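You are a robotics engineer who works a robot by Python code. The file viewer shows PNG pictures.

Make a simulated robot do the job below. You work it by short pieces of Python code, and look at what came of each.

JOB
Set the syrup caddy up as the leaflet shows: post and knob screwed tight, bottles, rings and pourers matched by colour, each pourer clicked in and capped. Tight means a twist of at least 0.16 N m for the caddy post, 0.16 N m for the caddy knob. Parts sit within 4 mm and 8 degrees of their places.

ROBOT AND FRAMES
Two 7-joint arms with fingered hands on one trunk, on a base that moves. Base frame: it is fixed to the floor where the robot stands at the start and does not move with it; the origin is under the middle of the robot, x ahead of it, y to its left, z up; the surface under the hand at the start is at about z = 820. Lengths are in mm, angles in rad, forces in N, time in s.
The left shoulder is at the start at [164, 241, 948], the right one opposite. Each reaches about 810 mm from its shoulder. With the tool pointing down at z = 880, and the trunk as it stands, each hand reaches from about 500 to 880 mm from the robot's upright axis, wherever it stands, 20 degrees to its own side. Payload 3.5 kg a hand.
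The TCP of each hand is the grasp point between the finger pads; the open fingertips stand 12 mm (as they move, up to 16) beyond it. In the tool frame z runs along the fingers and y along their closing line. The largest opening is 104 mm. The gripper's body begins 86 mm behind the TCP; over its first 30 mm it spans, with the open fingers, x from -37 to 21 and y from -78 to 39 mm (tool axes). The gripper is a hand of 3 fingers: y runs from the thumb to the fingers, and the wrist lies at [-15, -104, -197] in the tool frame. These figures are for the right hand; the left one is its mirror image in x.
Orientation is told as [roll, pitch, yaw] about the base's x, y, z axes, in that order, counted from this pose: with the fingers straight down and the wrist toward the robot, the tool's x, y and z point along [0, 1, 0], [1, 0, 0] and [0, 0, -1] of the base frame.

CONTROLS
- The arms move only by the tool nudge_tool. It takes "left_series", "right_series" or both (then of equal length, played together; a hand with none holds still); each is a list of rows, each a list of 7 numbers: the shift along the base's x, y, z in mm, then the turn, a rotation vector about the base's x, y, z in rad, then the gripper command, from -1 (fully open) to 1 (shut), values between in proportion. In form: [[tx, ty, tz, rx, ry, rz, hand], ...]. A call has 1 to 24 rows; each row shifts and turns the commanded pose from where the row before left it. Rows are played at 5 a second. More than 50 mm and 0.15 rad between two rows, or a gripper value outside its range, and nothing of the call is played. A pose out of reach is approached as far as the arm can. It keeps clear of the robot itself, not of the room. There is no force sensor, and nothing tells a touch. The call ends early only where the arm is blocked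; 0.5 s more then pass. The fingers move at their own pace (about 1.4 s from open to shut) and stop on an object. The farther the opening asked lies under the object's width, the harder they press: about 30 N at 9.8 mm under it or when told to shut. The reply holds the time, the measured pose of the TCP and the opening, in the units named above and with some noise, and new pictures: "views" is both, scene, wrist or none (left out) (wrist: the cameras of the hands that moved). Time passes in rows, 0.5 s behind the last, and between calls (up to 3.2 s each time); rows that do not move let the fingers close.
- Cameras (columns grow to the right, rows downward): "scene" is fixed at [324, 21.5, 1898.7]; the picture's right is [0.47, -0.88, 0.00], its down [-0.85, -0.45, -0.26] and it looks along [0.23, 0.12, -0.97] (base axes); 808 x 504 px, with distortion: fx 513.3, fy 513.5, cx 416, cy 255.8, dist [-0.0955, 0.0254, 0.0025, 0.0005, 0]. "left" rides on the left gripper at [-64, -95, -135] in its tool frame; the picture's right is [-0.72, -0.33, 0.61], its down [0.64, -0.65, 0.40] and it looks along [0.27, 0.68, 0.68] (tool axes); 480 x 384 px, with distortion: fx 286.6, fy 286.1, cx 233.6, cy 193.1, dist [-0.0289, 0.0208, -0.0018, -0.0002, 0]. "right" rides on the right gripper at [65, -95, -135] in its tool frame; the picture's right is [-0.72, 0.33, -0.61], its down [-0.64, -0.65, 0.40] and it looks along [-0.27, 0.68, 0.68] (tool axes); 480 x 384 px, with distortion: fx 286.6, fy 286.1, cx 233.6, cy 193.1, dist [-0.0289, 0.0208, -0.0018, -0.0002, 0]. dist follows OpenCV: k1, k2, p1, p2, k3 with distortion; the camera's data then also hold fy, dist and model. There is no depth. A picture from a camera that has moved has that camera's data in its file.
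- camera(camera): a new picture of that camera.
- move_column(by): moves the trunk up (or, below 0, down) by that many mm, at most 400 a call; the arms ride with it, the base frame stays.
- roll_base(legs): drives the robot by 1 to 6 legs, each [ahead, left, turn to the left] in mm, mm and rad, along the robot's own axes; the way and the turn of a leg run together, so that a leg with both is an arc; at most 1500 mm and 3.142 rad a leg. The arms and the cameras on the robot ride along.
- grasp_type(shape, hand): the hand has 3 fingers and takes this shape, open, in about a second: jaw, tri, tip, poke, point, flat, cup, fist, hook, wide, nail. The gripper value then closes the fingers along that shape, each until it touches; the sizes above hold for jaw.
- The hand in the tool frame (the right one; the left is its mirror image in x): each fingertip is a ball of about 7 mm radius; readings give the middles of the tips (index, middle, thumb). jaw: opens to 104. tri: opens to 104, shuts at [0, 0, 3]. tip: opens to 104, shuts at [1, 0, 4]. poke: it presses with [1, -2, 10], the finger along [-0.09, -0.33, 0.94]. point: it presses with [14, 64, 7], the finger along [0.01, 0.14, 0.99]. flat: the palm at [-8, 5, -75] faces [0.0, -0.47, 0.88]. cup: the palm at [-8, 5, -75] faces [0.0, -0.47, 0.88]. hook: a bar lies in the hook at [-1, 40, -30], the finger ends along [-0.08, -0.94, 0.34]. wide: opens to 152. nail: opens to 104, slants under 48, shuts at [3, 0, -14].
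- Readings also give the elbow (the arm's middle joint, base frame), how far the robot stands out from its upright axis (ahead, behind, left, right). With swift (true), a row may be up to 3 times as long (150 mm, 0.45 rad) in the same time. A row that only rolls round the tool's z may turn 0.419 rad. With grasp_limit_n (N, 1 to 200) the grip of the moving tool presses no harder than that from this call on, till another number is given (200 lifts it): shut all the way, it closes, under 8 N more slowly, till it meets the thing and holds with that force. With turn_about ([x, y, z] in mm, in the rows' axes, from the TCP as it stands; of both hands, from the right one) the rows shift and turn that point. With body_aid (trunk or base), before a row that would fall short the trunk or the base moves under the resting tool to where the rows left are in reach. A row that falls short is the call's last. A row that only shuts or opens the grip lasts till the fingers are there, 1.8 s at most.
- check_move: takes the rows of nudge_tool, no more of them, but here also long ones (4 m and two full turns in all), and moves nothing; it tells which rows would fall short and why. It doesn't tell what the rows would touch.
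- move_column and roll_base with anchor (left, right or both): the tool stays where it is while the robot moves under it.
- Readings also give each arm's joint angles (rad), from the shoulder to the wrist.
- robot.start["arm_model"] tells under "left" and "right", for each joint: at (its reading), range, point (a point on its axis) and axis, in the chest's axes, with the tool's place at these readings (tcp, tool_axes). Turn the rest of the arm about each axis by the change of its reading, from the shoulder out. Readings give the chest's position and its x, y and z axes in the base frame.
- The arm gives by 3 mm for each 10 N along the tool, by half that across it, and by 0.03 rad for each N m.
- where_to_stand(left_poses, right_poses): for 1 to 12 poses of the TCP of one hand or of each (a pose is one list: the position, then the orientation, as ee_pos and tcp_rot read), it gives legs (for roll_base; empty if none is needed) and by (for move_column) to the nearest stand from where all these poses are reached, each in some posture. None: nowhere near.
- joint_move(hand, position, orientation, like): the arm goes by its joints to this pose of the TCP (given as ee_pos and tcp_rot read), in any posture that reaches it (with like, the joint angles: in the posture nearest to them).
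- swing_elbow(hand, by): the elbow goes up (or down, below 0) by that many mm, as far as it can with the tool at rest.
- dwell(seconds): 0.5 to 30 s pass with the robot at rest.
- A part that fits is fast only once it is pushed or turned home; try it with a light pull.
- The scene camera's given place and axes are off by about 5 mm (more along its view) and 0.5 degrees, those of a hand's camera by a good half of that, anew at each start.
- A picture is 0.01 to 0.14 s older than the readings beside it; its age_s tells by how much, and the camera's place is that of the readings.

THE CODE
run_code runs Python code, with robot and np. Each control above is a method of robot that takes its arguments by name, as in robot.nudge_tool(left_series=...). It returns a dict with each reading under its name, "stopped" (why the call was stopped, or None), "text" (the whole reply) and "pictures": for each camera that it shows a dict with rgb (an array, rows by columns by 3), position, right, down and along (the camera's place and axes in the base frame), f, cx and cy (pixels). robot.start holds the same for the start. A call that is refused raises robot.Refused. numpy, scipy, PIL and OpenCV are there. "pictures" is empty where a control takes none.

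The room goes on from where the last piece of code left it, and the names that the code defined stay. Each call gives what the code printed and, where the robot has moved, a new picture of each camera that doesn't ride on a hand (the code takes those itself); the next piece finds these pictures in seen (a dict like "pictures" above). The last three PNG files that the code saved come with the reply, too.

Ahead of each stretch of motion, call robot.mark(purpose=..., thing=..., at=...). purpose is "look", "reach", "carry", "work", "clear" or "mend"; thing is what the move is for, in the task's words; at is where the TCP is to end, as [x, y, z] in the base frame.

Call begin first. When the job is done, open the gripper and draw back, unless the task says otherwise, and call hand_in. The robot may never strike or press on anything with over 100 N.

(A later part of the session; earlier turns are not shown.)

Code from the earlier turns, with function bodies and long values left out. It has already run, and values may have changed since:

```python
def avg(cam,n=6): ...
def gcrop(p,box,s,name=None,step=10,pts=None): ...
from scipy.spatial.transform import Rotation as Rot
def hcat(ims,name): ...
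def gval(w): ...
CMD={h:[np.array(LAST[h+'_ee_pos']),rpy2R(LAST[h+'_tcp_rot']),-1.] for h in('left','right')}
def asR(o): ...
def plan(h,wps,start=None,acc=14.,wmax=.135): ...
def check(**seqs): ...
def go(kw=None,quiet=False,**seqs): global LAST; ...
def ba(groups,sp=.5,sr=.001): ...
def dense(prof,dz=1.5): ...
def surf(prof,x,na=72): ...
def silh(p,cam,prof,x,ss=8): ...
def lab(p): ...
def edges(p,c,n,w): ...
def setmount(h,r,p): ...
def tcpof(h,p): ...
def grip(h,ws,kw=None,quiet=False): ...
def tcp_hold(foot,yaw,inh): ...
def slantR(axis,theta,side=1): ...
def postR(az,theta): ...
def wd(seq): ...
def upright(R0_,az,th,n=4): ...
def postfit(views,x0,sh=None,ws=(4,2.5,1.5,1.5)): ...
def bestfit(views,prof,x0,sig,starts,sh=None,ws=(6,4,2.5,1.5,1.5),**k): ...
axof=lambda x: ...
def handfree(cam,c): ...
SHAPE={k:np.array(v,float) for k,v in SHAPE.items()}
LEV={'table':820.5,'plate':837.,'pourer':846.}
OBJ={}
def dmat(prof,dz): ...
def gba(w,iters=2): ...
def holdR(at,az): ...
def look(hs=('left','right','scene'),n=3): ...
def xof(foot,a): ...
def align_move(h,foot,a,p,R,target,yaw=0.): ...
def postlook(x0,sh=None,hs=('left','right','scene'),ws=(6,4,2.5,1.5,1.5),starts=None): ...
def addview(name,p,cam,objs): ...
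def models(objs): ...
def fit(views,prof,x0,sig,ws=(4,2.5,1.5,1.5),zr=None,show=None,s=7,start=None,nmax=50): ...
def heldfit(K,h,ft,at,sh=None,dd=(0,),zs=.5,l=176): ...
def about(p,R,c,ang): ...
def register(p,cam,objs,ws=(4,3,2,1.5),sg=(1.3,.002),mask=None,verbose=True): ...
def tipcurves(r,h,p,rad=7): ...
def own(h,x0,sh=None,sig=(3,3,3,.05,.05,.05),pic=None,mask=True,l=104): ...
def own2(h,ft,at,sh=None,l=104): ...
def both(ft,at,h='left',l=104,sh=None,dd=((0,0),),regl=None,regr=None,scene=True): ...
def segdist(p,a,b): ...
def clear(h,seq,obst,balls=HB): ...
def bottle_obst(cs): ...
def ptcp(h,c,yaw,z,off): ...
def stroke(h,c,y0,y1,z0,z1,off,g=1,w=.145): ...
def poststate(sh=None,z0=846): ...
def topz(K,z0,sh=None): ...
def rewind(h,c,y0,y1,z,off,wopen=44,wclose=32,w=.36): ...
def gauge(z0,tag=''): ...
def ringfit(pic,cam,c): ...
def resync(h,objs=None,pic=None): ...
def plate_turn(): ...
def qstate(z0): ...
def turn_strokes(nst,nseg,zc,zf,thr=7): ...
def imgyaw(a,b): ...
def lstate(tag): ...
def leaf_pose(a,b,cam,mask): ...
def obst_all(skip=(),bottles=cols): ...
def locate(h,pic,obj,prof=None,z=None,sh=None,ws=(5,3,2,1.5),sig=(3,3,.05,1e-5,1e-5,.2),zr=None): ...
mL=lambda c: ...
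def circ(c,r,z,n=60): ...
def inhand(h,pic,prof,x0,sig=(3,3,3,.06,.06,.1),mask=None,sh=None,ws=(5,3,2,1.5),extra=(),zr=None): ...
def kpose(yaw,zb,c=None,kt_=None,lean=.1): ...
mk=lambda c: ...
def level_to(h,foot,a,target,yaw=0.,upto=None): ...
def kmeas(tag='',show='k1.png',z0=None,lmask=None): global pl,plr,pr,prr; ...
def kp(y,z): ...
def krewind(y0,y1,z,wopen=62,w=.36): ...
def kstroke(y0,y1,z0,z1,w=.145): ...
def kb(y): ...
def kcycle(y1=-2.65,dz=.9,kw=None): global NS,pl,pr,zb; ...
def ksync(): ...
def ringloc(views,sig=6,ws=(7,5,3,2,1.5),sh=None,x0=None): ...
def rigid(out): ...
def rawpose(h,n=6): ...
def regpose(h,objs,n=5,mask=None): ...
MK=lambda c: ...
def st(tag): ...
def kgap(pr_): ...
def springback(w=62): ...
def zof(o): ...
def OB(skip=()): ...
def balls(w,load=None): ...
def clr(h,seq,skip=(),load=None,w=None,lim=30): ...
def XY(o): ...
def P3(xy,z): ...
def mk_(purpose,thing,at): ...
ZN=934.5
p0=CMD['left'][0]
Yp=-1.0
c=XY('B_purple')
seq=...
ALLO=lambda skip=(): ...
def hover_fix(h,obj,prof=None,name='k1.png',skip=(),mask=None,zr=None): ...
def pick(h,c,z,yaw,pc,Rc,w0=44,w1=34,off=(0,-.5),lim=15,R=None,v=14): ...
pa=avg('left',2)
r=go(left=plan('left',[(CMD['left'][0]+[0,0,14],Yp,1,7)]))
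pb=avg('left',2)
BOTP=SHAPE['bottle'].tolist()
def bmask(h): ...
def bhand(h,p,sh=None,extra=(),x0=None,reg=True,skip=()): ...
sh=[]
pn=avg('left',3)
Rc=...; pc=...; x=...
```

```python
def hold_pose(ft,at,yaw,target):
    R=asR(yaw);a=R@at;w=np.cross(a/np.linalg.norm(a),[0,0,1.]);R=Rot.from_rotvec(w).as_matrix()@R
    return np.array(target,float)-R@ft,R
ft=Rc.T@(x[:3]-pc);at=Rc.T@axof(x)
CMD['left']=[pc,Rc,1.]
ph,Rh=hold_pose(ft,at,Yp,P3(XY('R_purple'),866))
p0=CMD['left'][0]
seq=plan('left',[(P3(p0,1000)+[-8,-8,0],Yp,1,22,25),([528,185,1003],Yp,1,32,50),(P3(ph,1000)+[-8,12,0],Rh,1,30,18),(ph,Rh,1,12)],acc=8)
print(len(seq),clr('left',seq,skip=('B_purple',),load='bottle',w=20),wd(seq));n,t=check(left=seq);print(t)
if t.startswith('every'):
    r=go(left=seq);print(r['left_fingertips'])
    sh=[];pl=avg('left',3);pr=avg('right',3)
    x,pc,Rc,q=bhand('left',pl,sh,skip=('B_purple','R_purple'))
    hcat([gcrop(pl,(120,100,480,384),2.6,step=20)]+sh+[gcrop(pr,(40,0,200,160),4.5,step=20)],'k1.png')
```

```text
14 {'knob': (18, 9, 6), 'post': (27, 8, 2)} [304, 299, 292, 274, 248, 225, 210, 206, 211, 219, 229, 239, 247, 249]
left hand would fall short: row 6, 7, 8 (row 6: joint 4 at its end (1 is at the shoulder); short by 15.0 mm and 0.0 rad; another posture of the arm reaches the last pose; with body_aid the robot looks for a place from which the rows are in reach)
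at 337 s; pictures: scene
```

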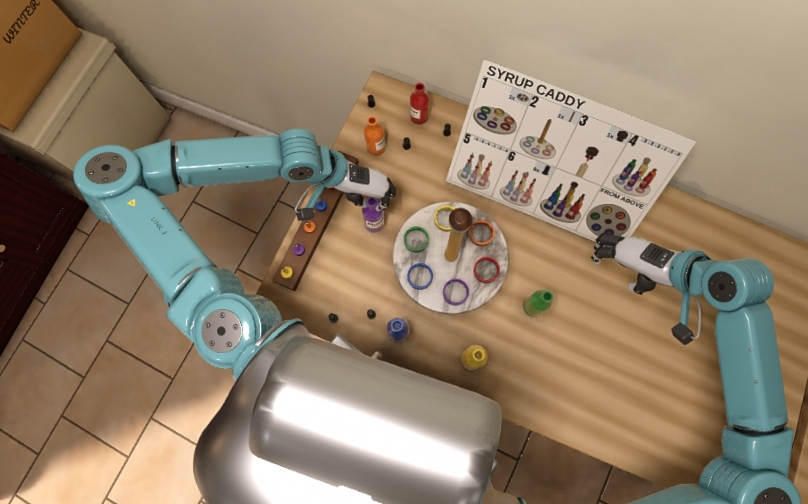

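```python
for ym,xm,zt,yf in ((-1.55,528,1010,-1.15),(-1.65,524,1005,-1.15),(-1.7,520,1000,-1.2)):
    ph,Rh=hold_pose(ft,at,yf,P3(XY('R_purple'),866))
    seq=plan('left',[(P3(p0,zt-5)+[-8,-8,0],-1.15,1,22,25),([xm+2,175,zt],ym,1,32,40),([xm,95,zt],ym+.15,1,32,30),(P3(ph,1000)+[-6,6,0],Rh,1,25,15),(ph,Rh,1,12)],acc=8)
    print(len(seq),clr('left',seq,skip=('B_purple',),load='bottle',w=20),wd(seq));n,t=check(left=seq);print(t)
```

```text
16 {'knob': (21, 15, 11)} [305, 303, 302, 299, 290, 280, 271, 262, 255, 252, 250, 248, 248, 251, 257, 259]
every row is in reach
18 {'knob': (21, 17, 11)} [305, 304, 302, 299, 293, 286, 280, 274, 266, 261, 258, 255, 252, 250, 248, 251, 257, 259]
every row is in reach
19 {'knob': (19, 18, 11)} [305, 304, 303, 301, 295, 289, 284, 279, 273, 266, 262, 260, 258, 255, 253, 252, 256, 261, 263]
every row is in reach
at 337 s; pictures: scene
```

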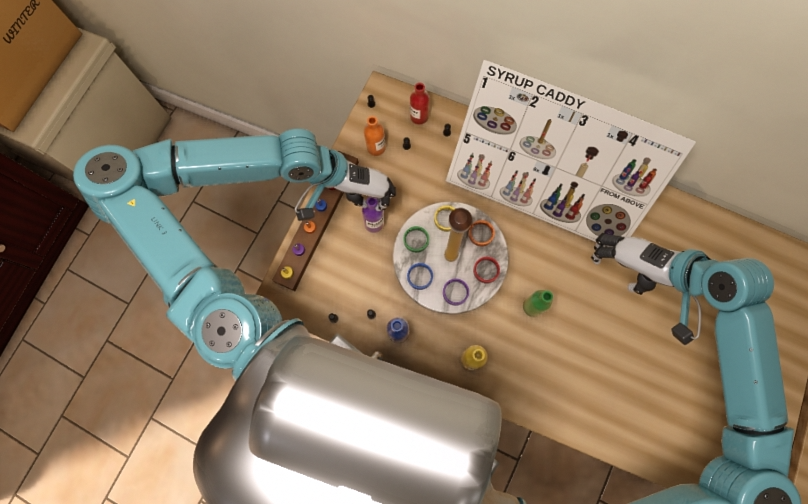

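```python
ym,xm,zt,yf=-1.65,524,1005,-1.15
ph,Rh=hold_pose(ft,at,yf,P3(XY('R_purple'),866))
seq=plan('left',[(P3(p0,zt-5)+[-8,-8,0],-1.15,1,22,25),([xm+2,175,zt],ym,1,32,40),([xm,95,zt],ym+.15,1,32,30),(P3(ph,1000)+[-6,6,0],Rh,1,25,15),(ph,Rh,1,12)],acc=8)
r=go(left=seq);print(r['left_fingertips'])
sh=[];pl=avg('left',3);pr=avg('right',3)
x,pc,Rc,q=bhand('left',pl,sh,skip=('B_purple','R_purple'))
hcat([gcrop(pl,(120,100,480,384),2.6,step=20)]+sh+[gcrop(pr,(40,0,200,160),4.5,step=20)],'k1.png')
```

```text
t=340.8 left pos [545.7, 41.4, 979.8] rot [0.03, -0.047, -1.158] err [1.1 0.5 0.1] mrad [ 0. -0. -7.] w 11.2 q [1.806, 0.782, -1.929, 2.417, 0.852, -0.838, 0.918] elb [543.5, 416.8, 1244.1]
[[-8.6, 12.3, 3.9], [9.6, 13.0, 4.2], [-0.4, -16.2, 2.2]]
foot [542.73  41.43 868.21] tilt [-2.7  20.84] [130] 0.37 | tool foot [ -5.45  -6.84 110.85] neck [-1.36 -3.68 -0.03] tcp-cmd [ 0.6   0.04 -0.31]
at 341 s; pictures: scene
```

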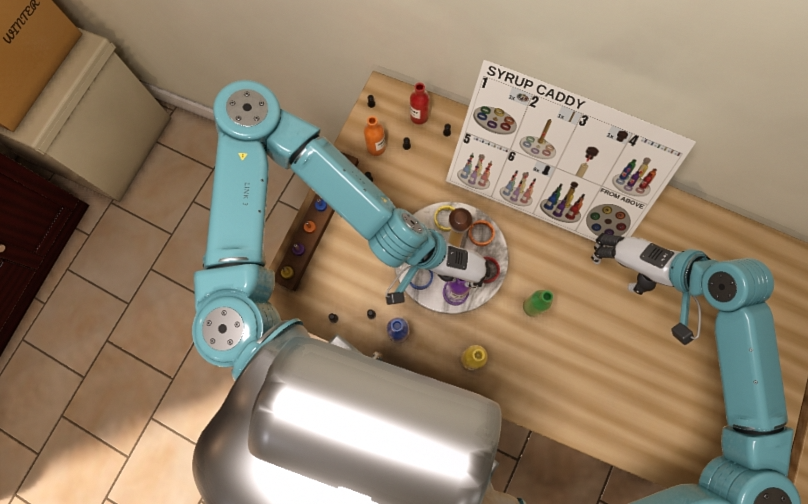

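```python
from PIL import Image
def hcat(ims,name):
    H=max(i.size[1] for i in ims);W=sum(i.size[0] for i in ims);o=Image.new('RGB',(W,H));x_=0
    for i in ims:o.paste(i,(x_,0));x_+=i.size[0]
    if W>1950:o=o.resize((1950,int(H*1950/W)),Image.LANCZOS)
    o.save(name)
prr=register(pr,'right',ALLO(('B_purple','R_purple','R_blue')),mask=lambda c:~((c[:,0]>70)&(c[:,0]<175)&(c[:,1]<130)&(c[:,1]>0)))
sh=[]
x,pc,Rc,q=bhand('left',pl,sh,extra=[(prr,'right',lambda c:c[:,1]>48)],skip=('B_purple','R_purple'))
hcat([gcrop(pl,(120,100,480,384),2.4,step=20)]+sh,'k1.png')
```

```text
reg right shift [-0.39 -0.15  1.28] mrad [ 0.15 -0.69 -0.19] n 1233 med 0.23
foot [543.87  40.16 864.4 ] tilt [14.29 12.13] [119, 124] 0.31 | tool foot [ -5.04  -5.4  114.75] neck [ 0.39 -0.6   3.98] tcp-cmd [ 0.6   0.04 -0.31]
at 341 s; pictures: k1.png
```

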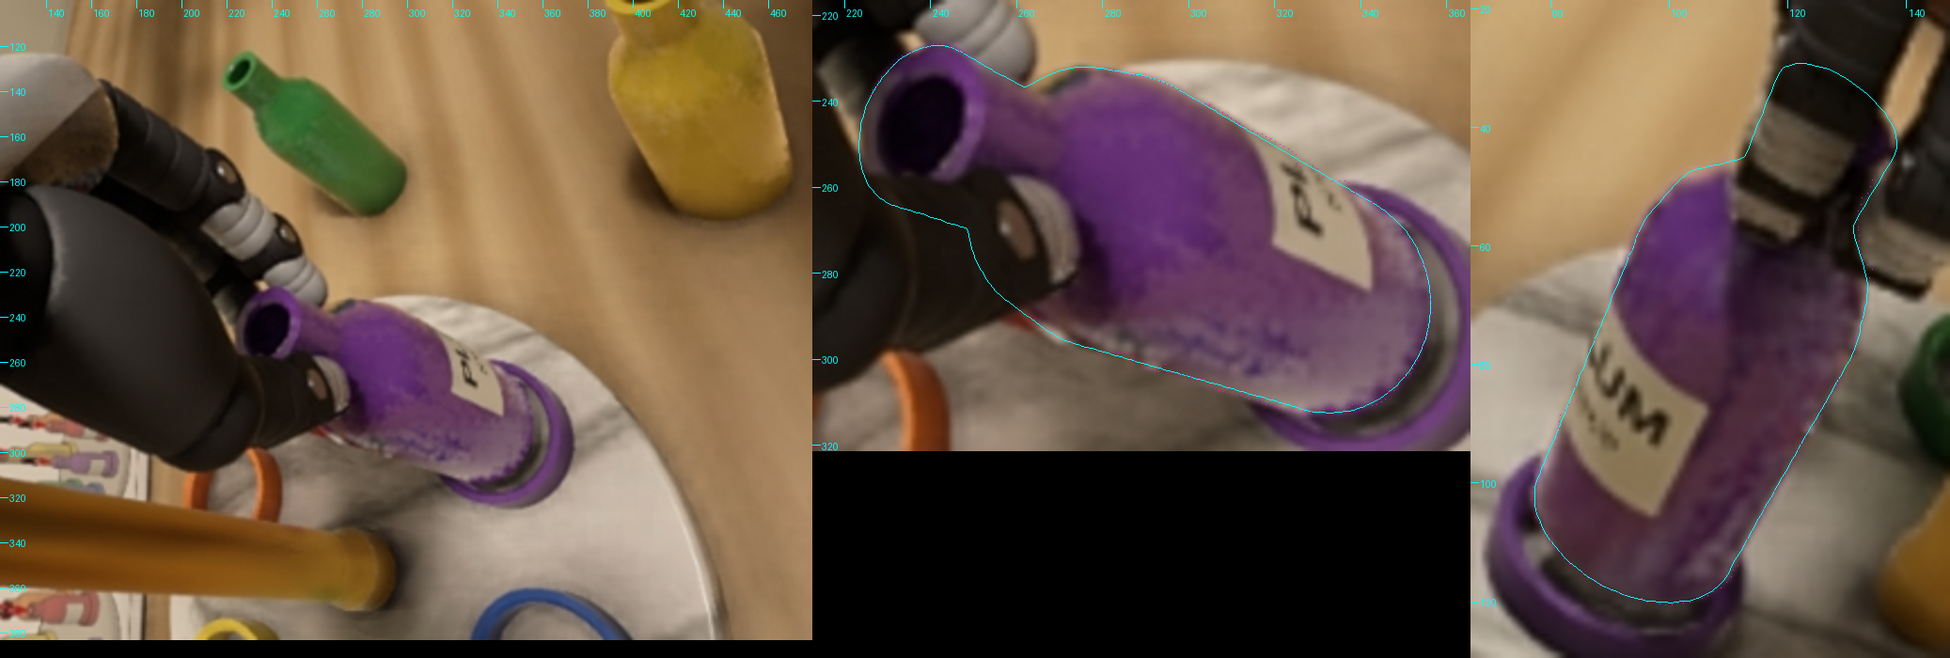

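```python
BOTN=[[r_,z-111] for r_,z in BOTP]
def bhand(h,p,sh=None,extra=(),skip=(),sig=(.7,.7,1.2)):
    q=register(p,h,ALLO(skip),verbose=False,mask=lambda c:~((np.abs((c[:,0] if h=='left' else 467-c[:,0])-300)<70)&(np.abs(c[:,1]-272)<55)))
    pc,Rc=tcpof(h,q);neck=pc+Rc@[0,-.8,3.3];x=None
    for ws in ((8,6,4),(3,2,1.5)):
        x,n,e=fit([(q,h,bmask(h))]+list(extra),BOTN,neck,(*sig,.06,.06,.1),ws=ws,show=sh if ws[0]==3 else None,start=x)
    a=axof(x);a=a/np.linalg.norm(a);f=x[:3]-111*a
    print('foot',f,'tilt',x[3:5]*1000,n,round(e,2),'| tool foot',Rc.T@(f-pc),'neck',Rc.T@(x[:3]-pc),'tcp-cmd',pc-CMD[h][0])
    return f,a,pc,Rc,q
f1,a1,_,_,_=bhand('left',pl,skip=('B_purple','R_purple'))
f,a,pc,Rc,q=bhand('left',pl,extra=[(prr,'right',lambda c:c[:,1]>48)],skip=('B_purple','R_purple'))
def lower_rows(h,f,a,ring,zf=838.4,k=.7):
    c=XY(ring);p1,R1=level_to(h,f,a*k+np.array([0,0,1-k]),P3(c,859))
    return plan(h,[(p1,R1,1,5,0),(p1+[0,0,-9],R1,1,6,0),(p1+[0,0,zf-859],R1,1,6)],acc=6)
seq=lower_rows('left',f,a,'R_purple');print(len(seq))
r=go(left=seq)
pl=avg('left',3);pr=avg('right',3);sh=[]
prr=register(pr,'right',ALLO(('B_purple','R_purple','R_blue')),verbose=False,mask=lambda c:~((c[:,0]>70)&(c[:,0]<175)&(c[:,1]<130)&(c[:,1]>0)))
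f,a,pc,Rc,q=bhand('left',pl,sh,extra=[(prr,'right',lambda c:(c[:,1]>60)&(c[:,1]<108))],skip=('B_purple','R_purple'))
hcat(sh,'k1.png')
```

```text
foot [543.39  40.58 865.38] tilt [12.31 12.18] [120] 0.4 | tool foot [ -5.28  -5.93 113.74] neck [-0.06 -1.22  2.96] tcp-cmd [ 0.6   0.04 -0.31]
foot [543.91  40.17 864.48] tilt [13.06 12.45] [117, 121] 0.32 | tool foot [ -4.99  -5.39 114.67] neck [ 0.32 -0.68  3.9 ] tcp-cmd [ 0.6   0.04 -0.31]
6
t=342.4 left pos [545.6, 40.8, 955.0] rot [0.045, -0.051, -1.16] err [ 1.7 -0.5  1.4] mrad [-6. -7. -9.] w 11.6 q [1.744, 0.766, -1.969, 2.4, 0.728, -0.834, 0.956] elb [545.2, 414.9, 1229.4]
foot [545.53  40.46 842.42] tilt [-11.23  23.94] [118, 53] 0.48 | tool foot [ -5.11  -4.74 112.68] neck [-0.16 -2.09  1.82] tcp-cmd [1.23 0.05 1.7 ]
at 342 s; pictures: scene, k1.png
```

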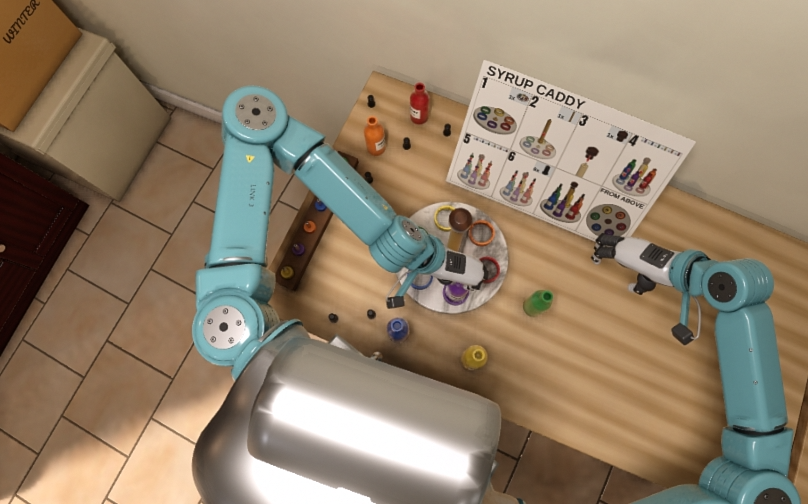

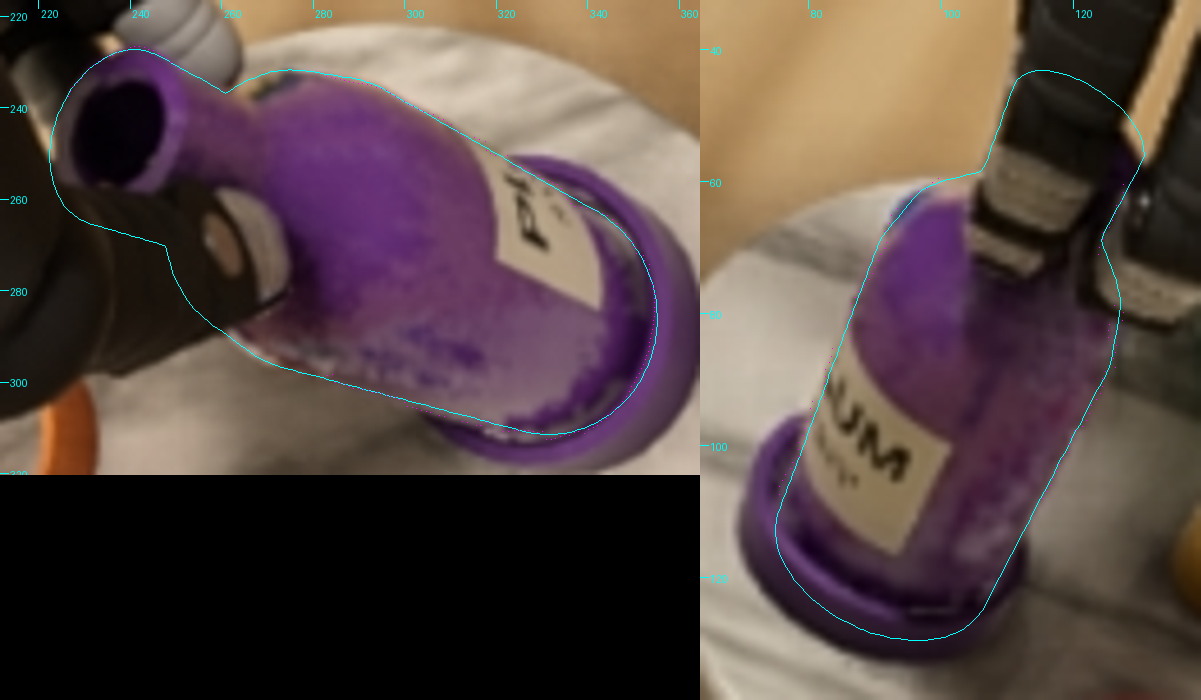

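```python
LEV['inring']=839.3
def placed(col):OBJ['B_'+col]=['bottle','inring',XY('R_'+col)]
placed('purple')
p0,R0_=CMD['left'][:2];c=XY('B_blue');Yb=-2.4
seq=[(p0,R0_,gval(44))]+plan('left',[(p0+[0,0,40],-1.2,gval(46),20,14),([502,52,998],-1.5,gval(48),40,20),(P3(c,992)+[8,-5,0],Yb+.12,gval(50),40,15),(P3(c,ZN+30),Yb,gval(50),25)],start=[p0,R0_,gval(44)])
print(len(seq),clr('left',seq),wd(seq));n,t=check(left=seq+[(P3(c,ZN),asR(Yb),0)]);print(t)
if t.startswith('every'):
    mk_('clear','purple bottle',p0+[0,0,40])
    r=go(left=seq[:1],quiet=True)
    mk_('reach','blue bottle',P3(c,ZN))
    r=go(left=seq[1:])
    x,pc,Rc,n,e=hover_fix('left','B_blue')
```

```text
16 {'knob': (16, 2, 11), 'B_purple': (15, 0, 7), 'B_purple_n': (9, 0, 7), 'B_blue_n': (20, 15, 7)} [264, 264, 266, 268, 262, 256, 253, 251, 249, 248, 246, 245, 242, 244, 247, 249]
every row is in reach
t=347.3 left pos [416.5, 109.4, 964.5] rot [-0.002, 0.0, -2.402] err [2.3 2.1 0. ] mrad [ 1.  1. -2.] w 49.3 q [1.862, 0.834, -2.04, 2.454, 1.901, -0.785, -0.895] elb [533.3, 430.6, 1247.7]
reg left shift [ 1.58 -0.5   0.63] mrad [-2.   -3.96 -0.9 ] n 165 med 0.25
B_blue [414.71 107.42] shift [0.51 0.1 ] [150] 0.33 | tcp-cmd [ 2.33  2.61 -1.44] [-2.01 -0.13  1.38]
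at 347 s; pictures: scene, k1.png
```

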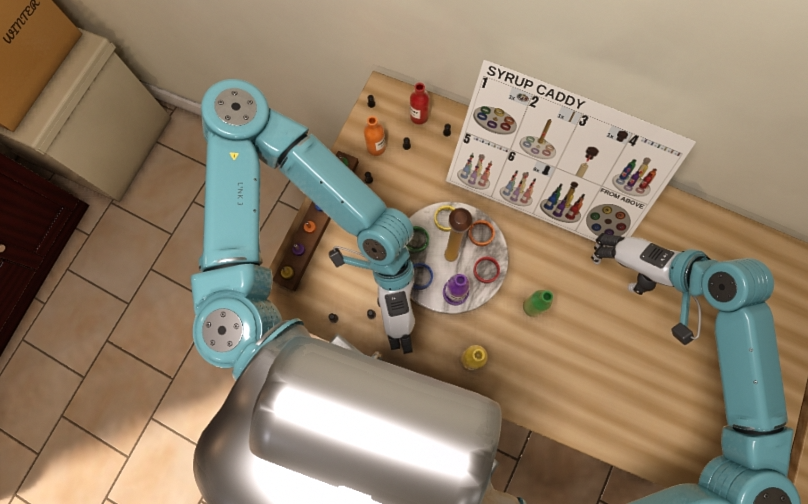

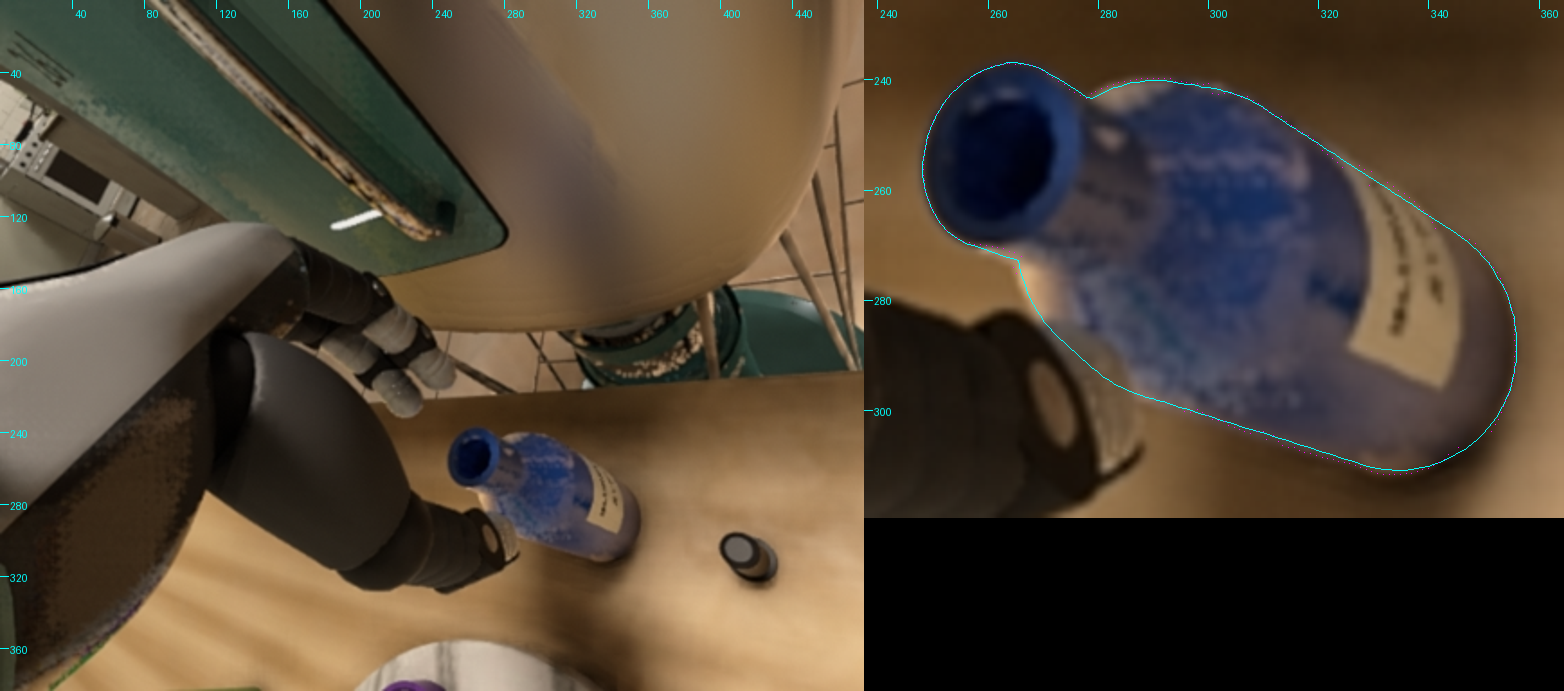

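```python
FT={'left':(np.array([-4.5,-5.6,114.]),np.array([.042,.043,-1.])),'right':(np.array([4.,-5.,114.]),np.array([-.036,.038,-1.]))}
r=pick('left',x[:2],ZN,Yb,CMD['left'][0]+.7*(pc-CMD['left'][0]),Rc)
assert 9<r['left_grip_width']<17
ph,Rh=hold_pose(*FT['left'],-2.25,P3(XY('R_blue'),866));p0=CMD['left'][0]
seq=plan('left',[(P3(p0,998)+[8,0,0],Yb,1,20,22),(P3(ph,998)+[-10,0,0],Rh,1,30,14),(ph,Rh,1,12)],acc=8)
print(len(seq),clr('left',seq,skip=('B_blue',),load='bottle',w=20),wd(seq));n,t=check(left=seq);print(t)
if t.startswith('every'):
    mk_('carry','blue bottle',P3(XY('R_blue'),953.5))
    r=go(left=seq);print(r['left_fingertips'])
    sh=[];pl=avg('left',3)
    f,a,pc,Rc,q=bhand('left',pl,sh,skip=('B_blue','R_blue'));print(XY('R_blue'))
    hcat([gcrop(pl,(120,100,480,384),2.6,step=20)]+sh,'k1.png')
```

```text
t=350.7 left pos [413.9, 105.3, 935.4] rot [-0.002, -0.002, -2.402] err [-0.4 -1.8  0.9] mrad [ 0.  3. -2.] w 13.8 q [1.808, 0.794, -2.101, 2.428, 1.801, -0.724, -0.88] elb [540.1, 422.9, 1234.3]
[[-9.4, 12.2, 4.2], [9.1, 13.6, 3.7], [-0.4, -15.4, 2.9]]
11 {'knob': (21, 10, 11)} [257, 255, 252, 251, 261, 281, 302, 320, 333, 339, 341]
every row is in reach
t=353.2 left pos [538.4, 121.7, 980.3] rot [0.041, -0.039, -2.258] err [ 0.7 -1.1  0.1] mrad [ 4. -2. -7.] w 13.4 q [1.805, 0.942, -1.906, 2.082, 2.168, -0.972, -1.25] elb [516.1, 458.9, 1240.0]
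[[-9.4, 12.2, 4.2], [9.1, 13.6, 3.7], [-1.3, -15.1, 3.3]]
foot [538.17 124.61 867.63] tilt [ 0.11 -8.31] [155] 0.26 | tool foot [ -5.54  -6.24 112.9 ] neck [-0.23 -1.13  2.14] tcp-cmd [-0.02 -0.05  0.6 ]
[538.31 123.2 ]
at 353 s; pictures: scene, k1.png
```

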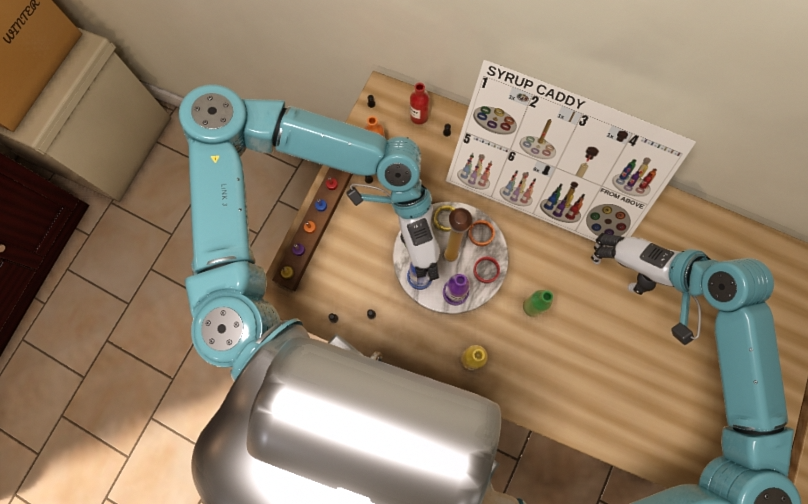

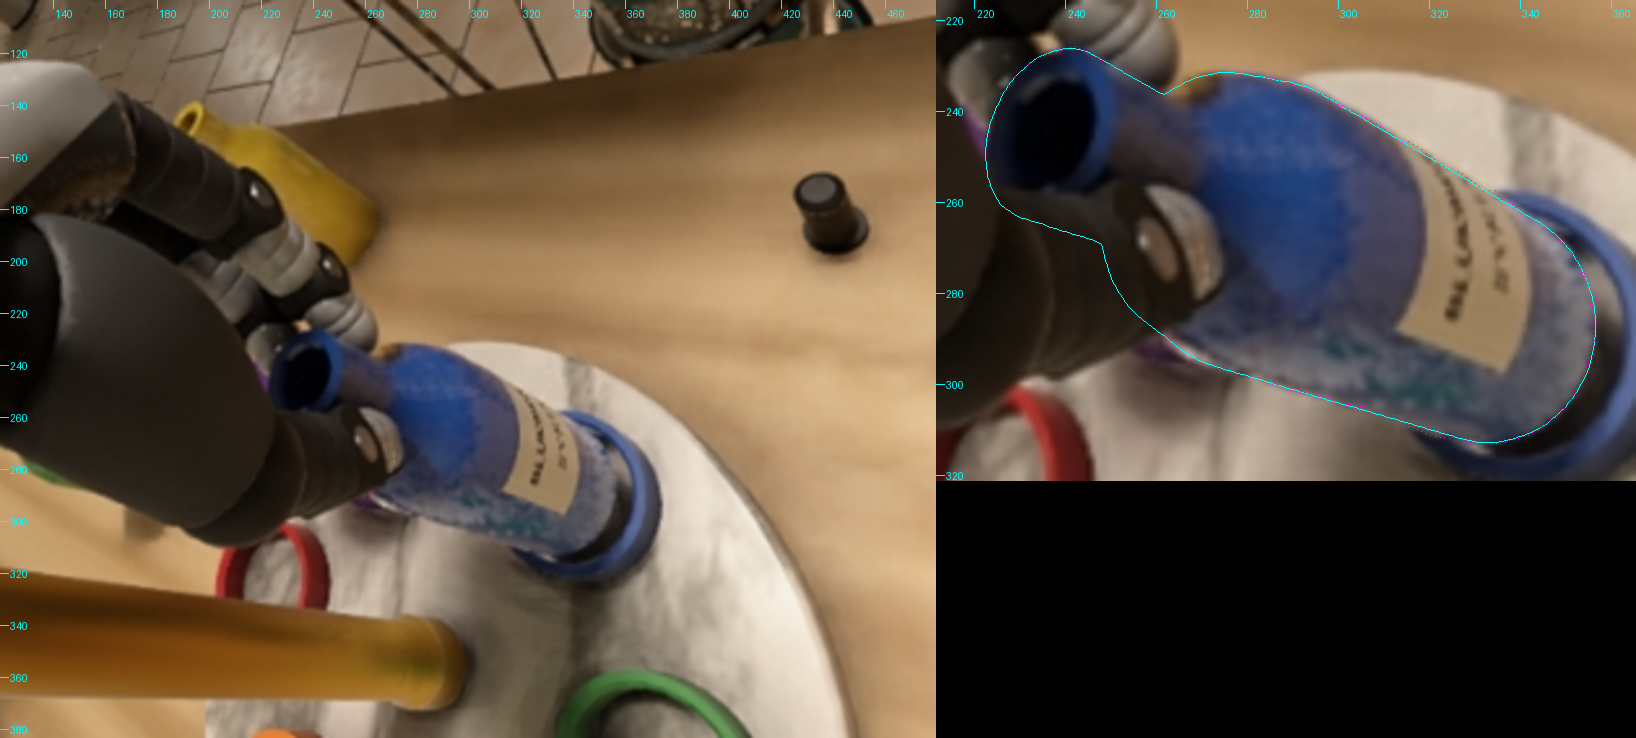

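```python
def set_down(h,col,f,a,Rc,zf=838.6):
    f=f+Rc@[.3 if h=='left' else -.3,.55,.9];z0=f[2];pc0=CMD[h][0].copy()
    d0=tcpof(h,avg(h,2))[0]-CMD[h][0]
    r=go(**{h:lower_rows(h,f,a,'R_'+col,zf)})
    p=avg(h,3);d1=tcpof(h,p)[0]-CMD[h][0];sh=[]
    f2,a2,pc,Rc2,q=bhand(h,p,sh,skip=('B_'+col,'R_'+col));print('give',d1-d0)
    hcat(sh,'k1.png');return f2,d1-d0
f2,dd=set_down('left','blue',f,a,Rc)
placed('blue')
p0,R0_=CMD['left'][:2];cr=XY('B_red');Yr=-.45
sl=plan('left',[(p0+[0,0,42],-2.25,gval(46),20,14),([560,190,1025],-1.75,gval(48),45,40),([720,270,1030],-1.0,gval(50),45,60),(P3(cr,1000)+[-10,-3,0],Yr,gval(50),45,20),(P3(cr,ZN+30),Yr,gval(50),25)],start=[p0,R0_,gval(44)])
print(len(sl),clr('left',sl),wd(sl));print(check(left=sl+[(P3(cr,ZN),asR(Yr),0)]))
cg=XY('B_green');Yg=1.0
sr=plan('right',[(P3(cg,1010)+[8,-8,0],Yg,gval(56),30,25),(P3(cg,ZN+30),Yg,gval(50),20)])
print(len(sr),clr('right',sr));print(check(right=sr+[(P3(cg,ZN),asR(Yg),0)]))
```

```text
t=354.8 left pos [538.9, 122.7, 955.1] rot [0.048, -0.048, -2.259] err [ 1.  -0.1  3. ] mrad [-2. -1. -8.] w 13.4 q [1.759, 0.929, -1.948, 2.056, 2.149, -0.92, -1.302] elb [517.8, 453.0, 1230.1]
foot [538.52 120.86 841.85] tilt [-0.22 23.2 ] [99] 0.53 | tool foot [ -3.92  -4.28 113.04] neck [-0.44 -0.98  2.14] tcp-cmd [ 0.31 -0.22  2.96]
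give [0.15 0.43 2.5 ]
19 {'post': (29, 0, 11), 'knob': (15, 1, 11), 'B_blue': (16, 0, 7), 'B_blue_n': (8, 0, 7), 'B_red_n': (20, 18, 7)} [346, 344, 340, 332, 324, 318, 320, 335, 351, 368, 384, 402, 423, 448, 474, 501, 522, 529, 532]
(20, 'every row is in reach')
8 {'B_green_n': (20, 7, 7)}
(9, 'every row is in reach')
at 355 s; pictures: scene, k1.png
```

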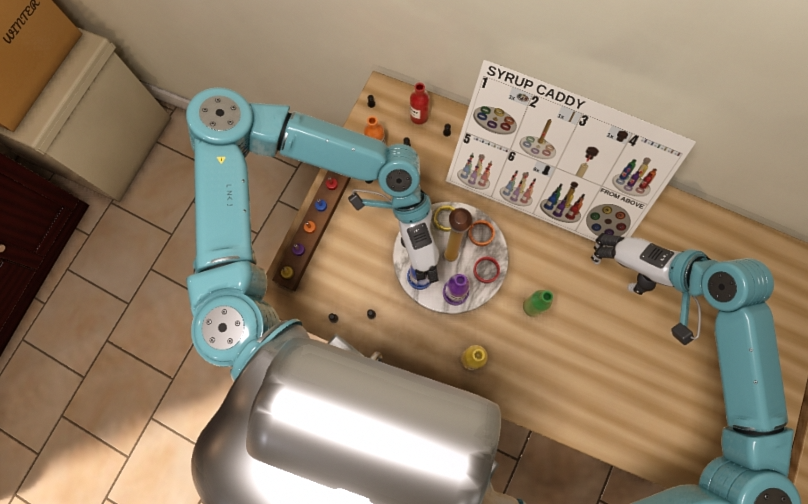

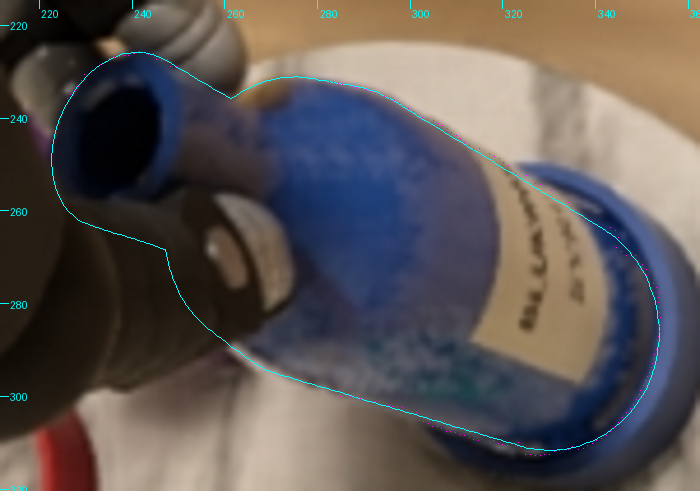

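```python
mk_('clear','blue bottle',p0+[0,0,42])
r=grip('left',[44],quiet=True)
mk_('reach','red bottle',P3(cr,ZN))
r=go(left=sl)
x,pc,Rc,n,e=hover_fix('left','B_red')
pr=avg('right',4);ps=avg('scene',4);prr=register(pr,'right',ALLO(('B_purple','R_purple','R_blue','B_blue','B_red')),verbose=False);sh=[]
for col in ('purple','blue'):
    xx,n,e=fit([(prr,'right',lambda c:handfree('right',c)),(ps,'scene')],BOTP,[*XY('R_'+col),840.5],(1.5,1.5,2,.02,.02,.05),show=sh,zr=(22,130));print(col,xx[:3],xx[:2]-XY('R_'+col),xx[3:5]*1000,n)
hcat(sh,'k2.png')
```

```text
t=360.4 left pos [886.2, 312.9, 964.9] rot [0.0, 0.001, -0.458] err [ 1.1 -0.5  0.4] mrad [ 0.  1. -8.] w 48.8 q [1.789, 0.827, -2.039, 1.038, 1.979, -0.639, -0.225] elb [534.3, 432.7, 1232.9]
reg left shift [ 0.49  0.85 -1.31] mrad [ 2.54  2.51 -3.06] n 189 med 0.22
B_red [884.89 313.44] shift [-0.25  0.04] [167] 0.2 | tcp-cmd [-0.41 -0.26 -0.66] [-2.48 -0.79 -9.56]
purple [544.24  42.26 840.24] [-0.09  0.69] [6.13 2.9 ] [89, 37]
blue [538.6  122.97 840.29] [ 0.28 -0.24] [-3.26  4.36] [124, 21]
at 360 s; pictures: scene, k1.png, k2.png
```

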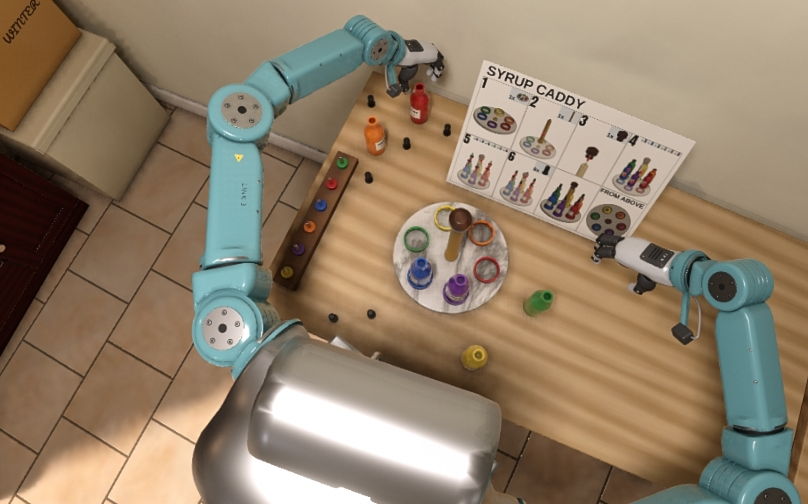

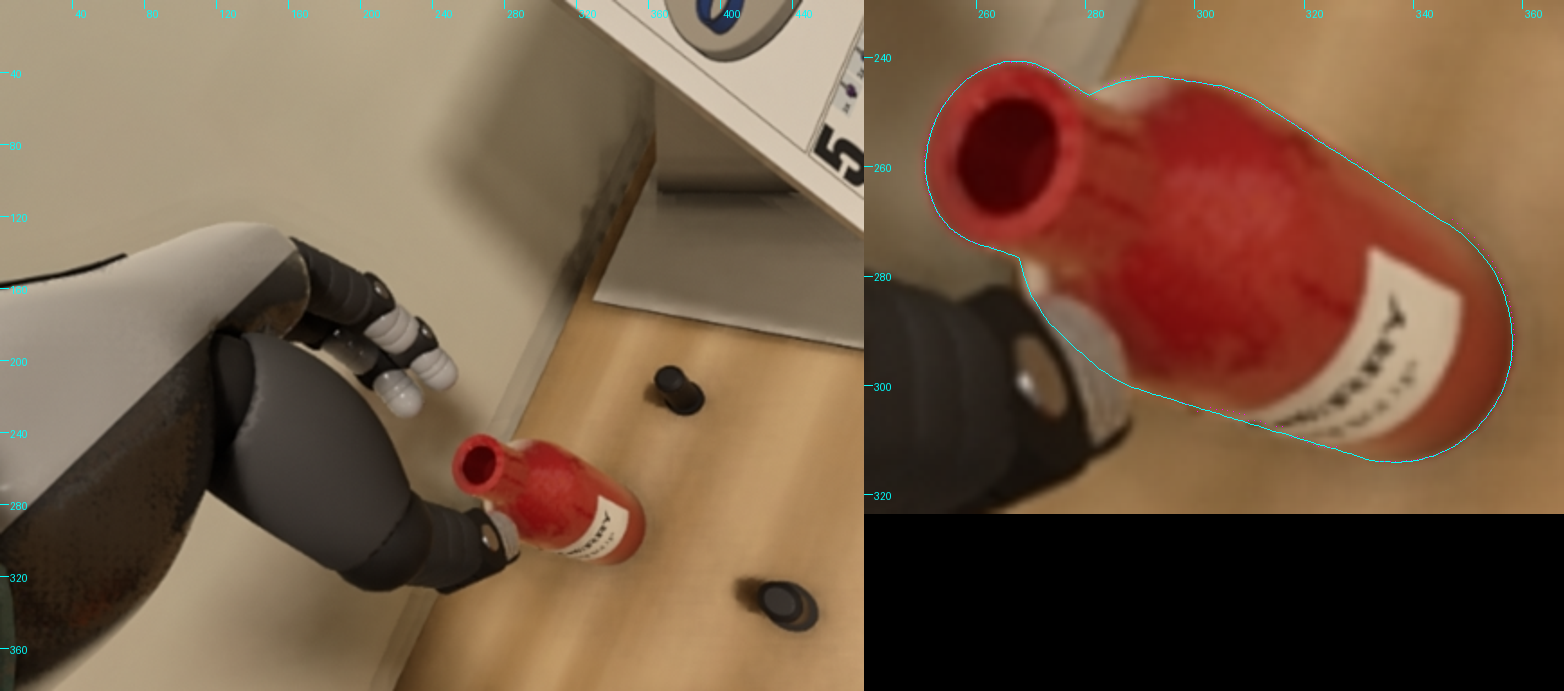

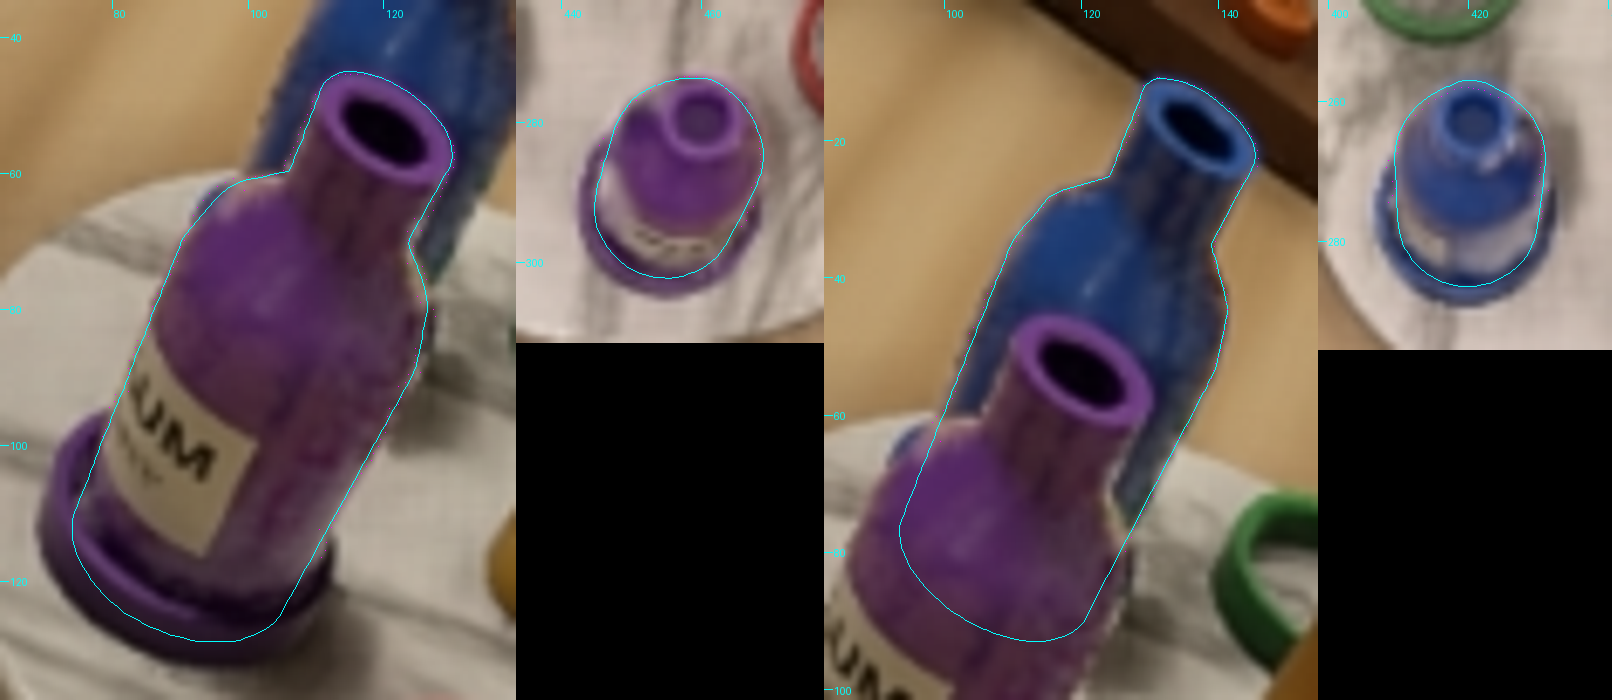

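```python
LEV['inring']=840.2
ph,Rh=hold_pose(*FT['left'],-.15,P3(XY('R_red'),866));p0=P3(x[:2],ZN)
st0=[p0,asR(Yr),1.]
seq=plan('left',[(P3(p0,1000)+[-12,0,0],Yr,1,22,30),([745,255,1045],Yr,1,38,60),([712,120,1062],-.4,1,38,40),([695,25,1055],-.25,1,34,35),(P3(ph,1020)+[6,-4,0],Rh,1,28,20),(ph,Rh,1,14)],acc=8,start=st0)
print(len(seq),clr('left',seq,skip=('B_red',),load='bottle',w=20,lim=40),wd(seq));n,t=check(left=[st0]+seq);print(t)
if t.startswith('every'):
    r=pick('left',x[:2],ZN,Yr,pc,Rc)
    assert 9<r['left_grip_width']<17
    mk_('carry','red bottle',P3(XY('R_red'),954.5))
    r=go(left=seq);print(r['left_fingertips'])
    sh=[];pl=avg('left',3)
    f,a,pc,Rc,q=bhand('left',pl,sh,skip=('B_red','R_red'));print(XY('R_red'))
    hcat([gcrop(pl,(120,100,480,384),2.6,step=20)]+sh,'k1.png')
```

```text
21 {'knob': (21, 20, 11), 'post': (37, 20, 10)} [535, 531, 525, 515, 490, 456, 422, 391, 370, 360, 355, 355, 359, 366, 363, 351, 339, 333, 331, 331, 331]
every row is in reach
t=363.8 left pos [884.8, 313.3, 936.2] rot [0.005, -0.001, -0.45] err [-0.5  0.1  1.7] mrad [ 4. -3.  0.] w 14.3 q [1.714, 0.812, -2.019, 1.009, 1.974, -0.588, -0.234] elb [535.2, 426.2, 1220.9]
[[-9.3, 12.7, 4.2], [8.4, 14.1, 3.8], [-0.1, -16.1, 2.4]]
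t=368.4 left pos [619.0, 4.2, 980.2] rot [0.045, -0.037, -0.147] err [ 0.7 -1.3 -0. ] mrad [4. 5. 4.] w 13.3 q [1.998, 0.253, -2.039, 2.128, 0.976, -1.37, 2.021] elb [575.7, 268.5, 1301.8]
[[-9.2, 11.6, 4.1], [8.4, 14.1, 3.8], [-1.0, -14.7, 2.7]]
foot [617.37   4.88 866.2 ] tilt [ 0.61 -0.05] [141] 0.34 | tool foot [ -5.09  -5.11 113.68] neck [ 0.07 -0.91  2.88] tcp-cmd [-0.14 -0.93 -0.11]
[617.69   5.87]
at 368 s; pictures: scene, k1.png
```

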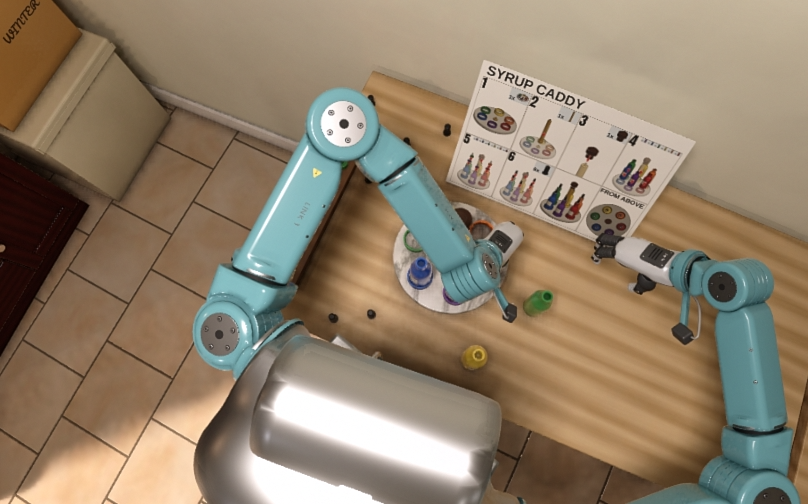

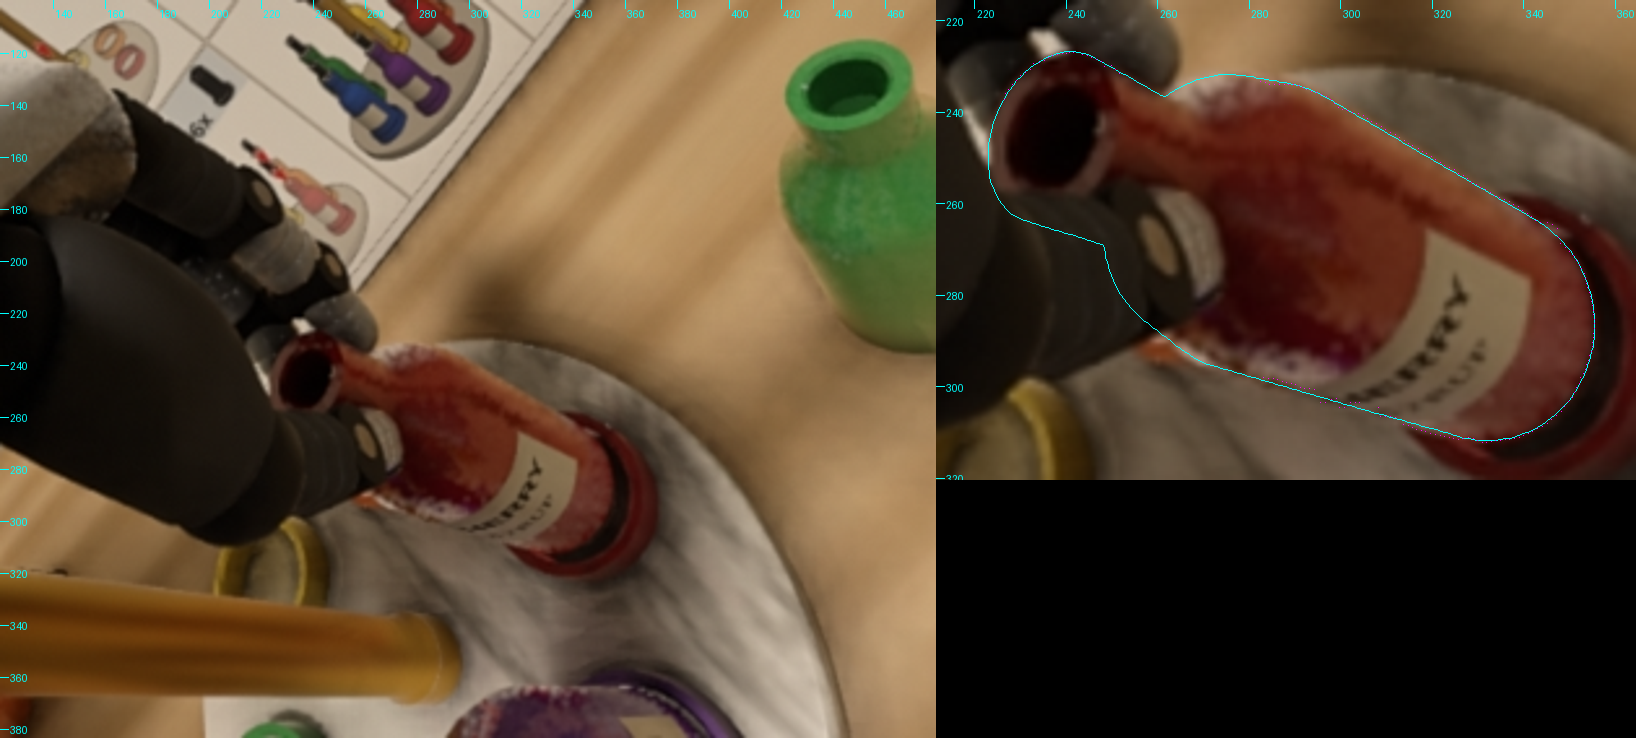

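```python
f2,dd=set_down('left','red',f,a,Rc,839.6)
assert f2[2]<844 and dd[2]<3.2
placed('red')
p0,R0_=CMD['left'][:2];co=XY('B_orange');Yo=-1.3
sl=plan('left',[(p0+[0,0,55],-.15,gval(46),25,20),([700,30,1075],-.4,gval(46),45,45),([730,230,1060],-1.0,gval(50),45,60),(P3(co,1010)+[-2,-8,0],Yo,gval(50),45,25),(P3(co,ZN+30),Yo,gval(50),25)],start=[p0,R0_,gval(44)])
print(len(sl),clr('left',sl),wd(sl));n,t=check(left=sl+[(P3(co,ZN),asR(Yo),0)]);print(t)
if t.startswith('every') and min(v[0] for k,v in clr('left',sl).items() if 'red' not in k)>10:
    mk_('clear','red bottle',p0+[0,0,55])
    r=grip('left',[44],quiet=True)
    mk_('reach','orange bottle',P3(co,ZN))
    r=go(left=sl)
    x,pc,Rc,n,e=hover_fix('left','B_orange',name='k2.png')
```

```text
t=369.9 left pos [618.5, 5.0, 956.6] rot [0.045, -0.037, -0.147] err [ 0.5 -1.2  2.1] mrad [4. 6. 4.] w 12.7 q [1.939, 0.239, -2.073, 2.112, 0.906, -1.368, 2.051] elb [577.0, 265.3, 1283.3]
foot [616.7    5.83 842.04] tilt [ 3.92 -3.59] [122] 0.37 | tool foot [ -4.77  -5.72 113.41] neck [ 0.06 -1.11  2.62] tcp-cmd [ 0.12 -1.13  1.2 ]
give [-0.65 -0.58 -0.87]
16 {'post': (29, 0, 11), 'knob': (15, 4, 9), 'B_red': (17, 0, 7), 'B_red_n': (9, 0, 7), 'B_purple_n': (28, 0, 8), 'B_orange_n': (20, 15, 7)} [334, 331, 330, 341, 360, 369, 367, 372, 386, 408, 434, 464, 495, 510, 514, 516]
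every row is in reach
t=375.1 left pos [765.9, 361.6, 967.3] rot [0.002, 0.001, -1.298] err [ 1.  -0.2  2.8] mrad [ 2. -2.  2.] w 47.2 q [1.688, 1.115, -1.81, 1.171, 2.299, -1.11, -1.306] elb [476.4, 494.4, 1219.0]
reg left shift [-0.16 -1.12  0.56] mrad [-2.44 -1.72 -0.49] n 1037 med 0.30
B_orange [765.31 362.38] shift [0.41 0.58] [166] 0.2 | tcp-cmd [-0.62 -0.65  1.89] [ 3.85 -3.59  6.5 ]
at 375 s; pictures: scene, k1.png, k2.png
```

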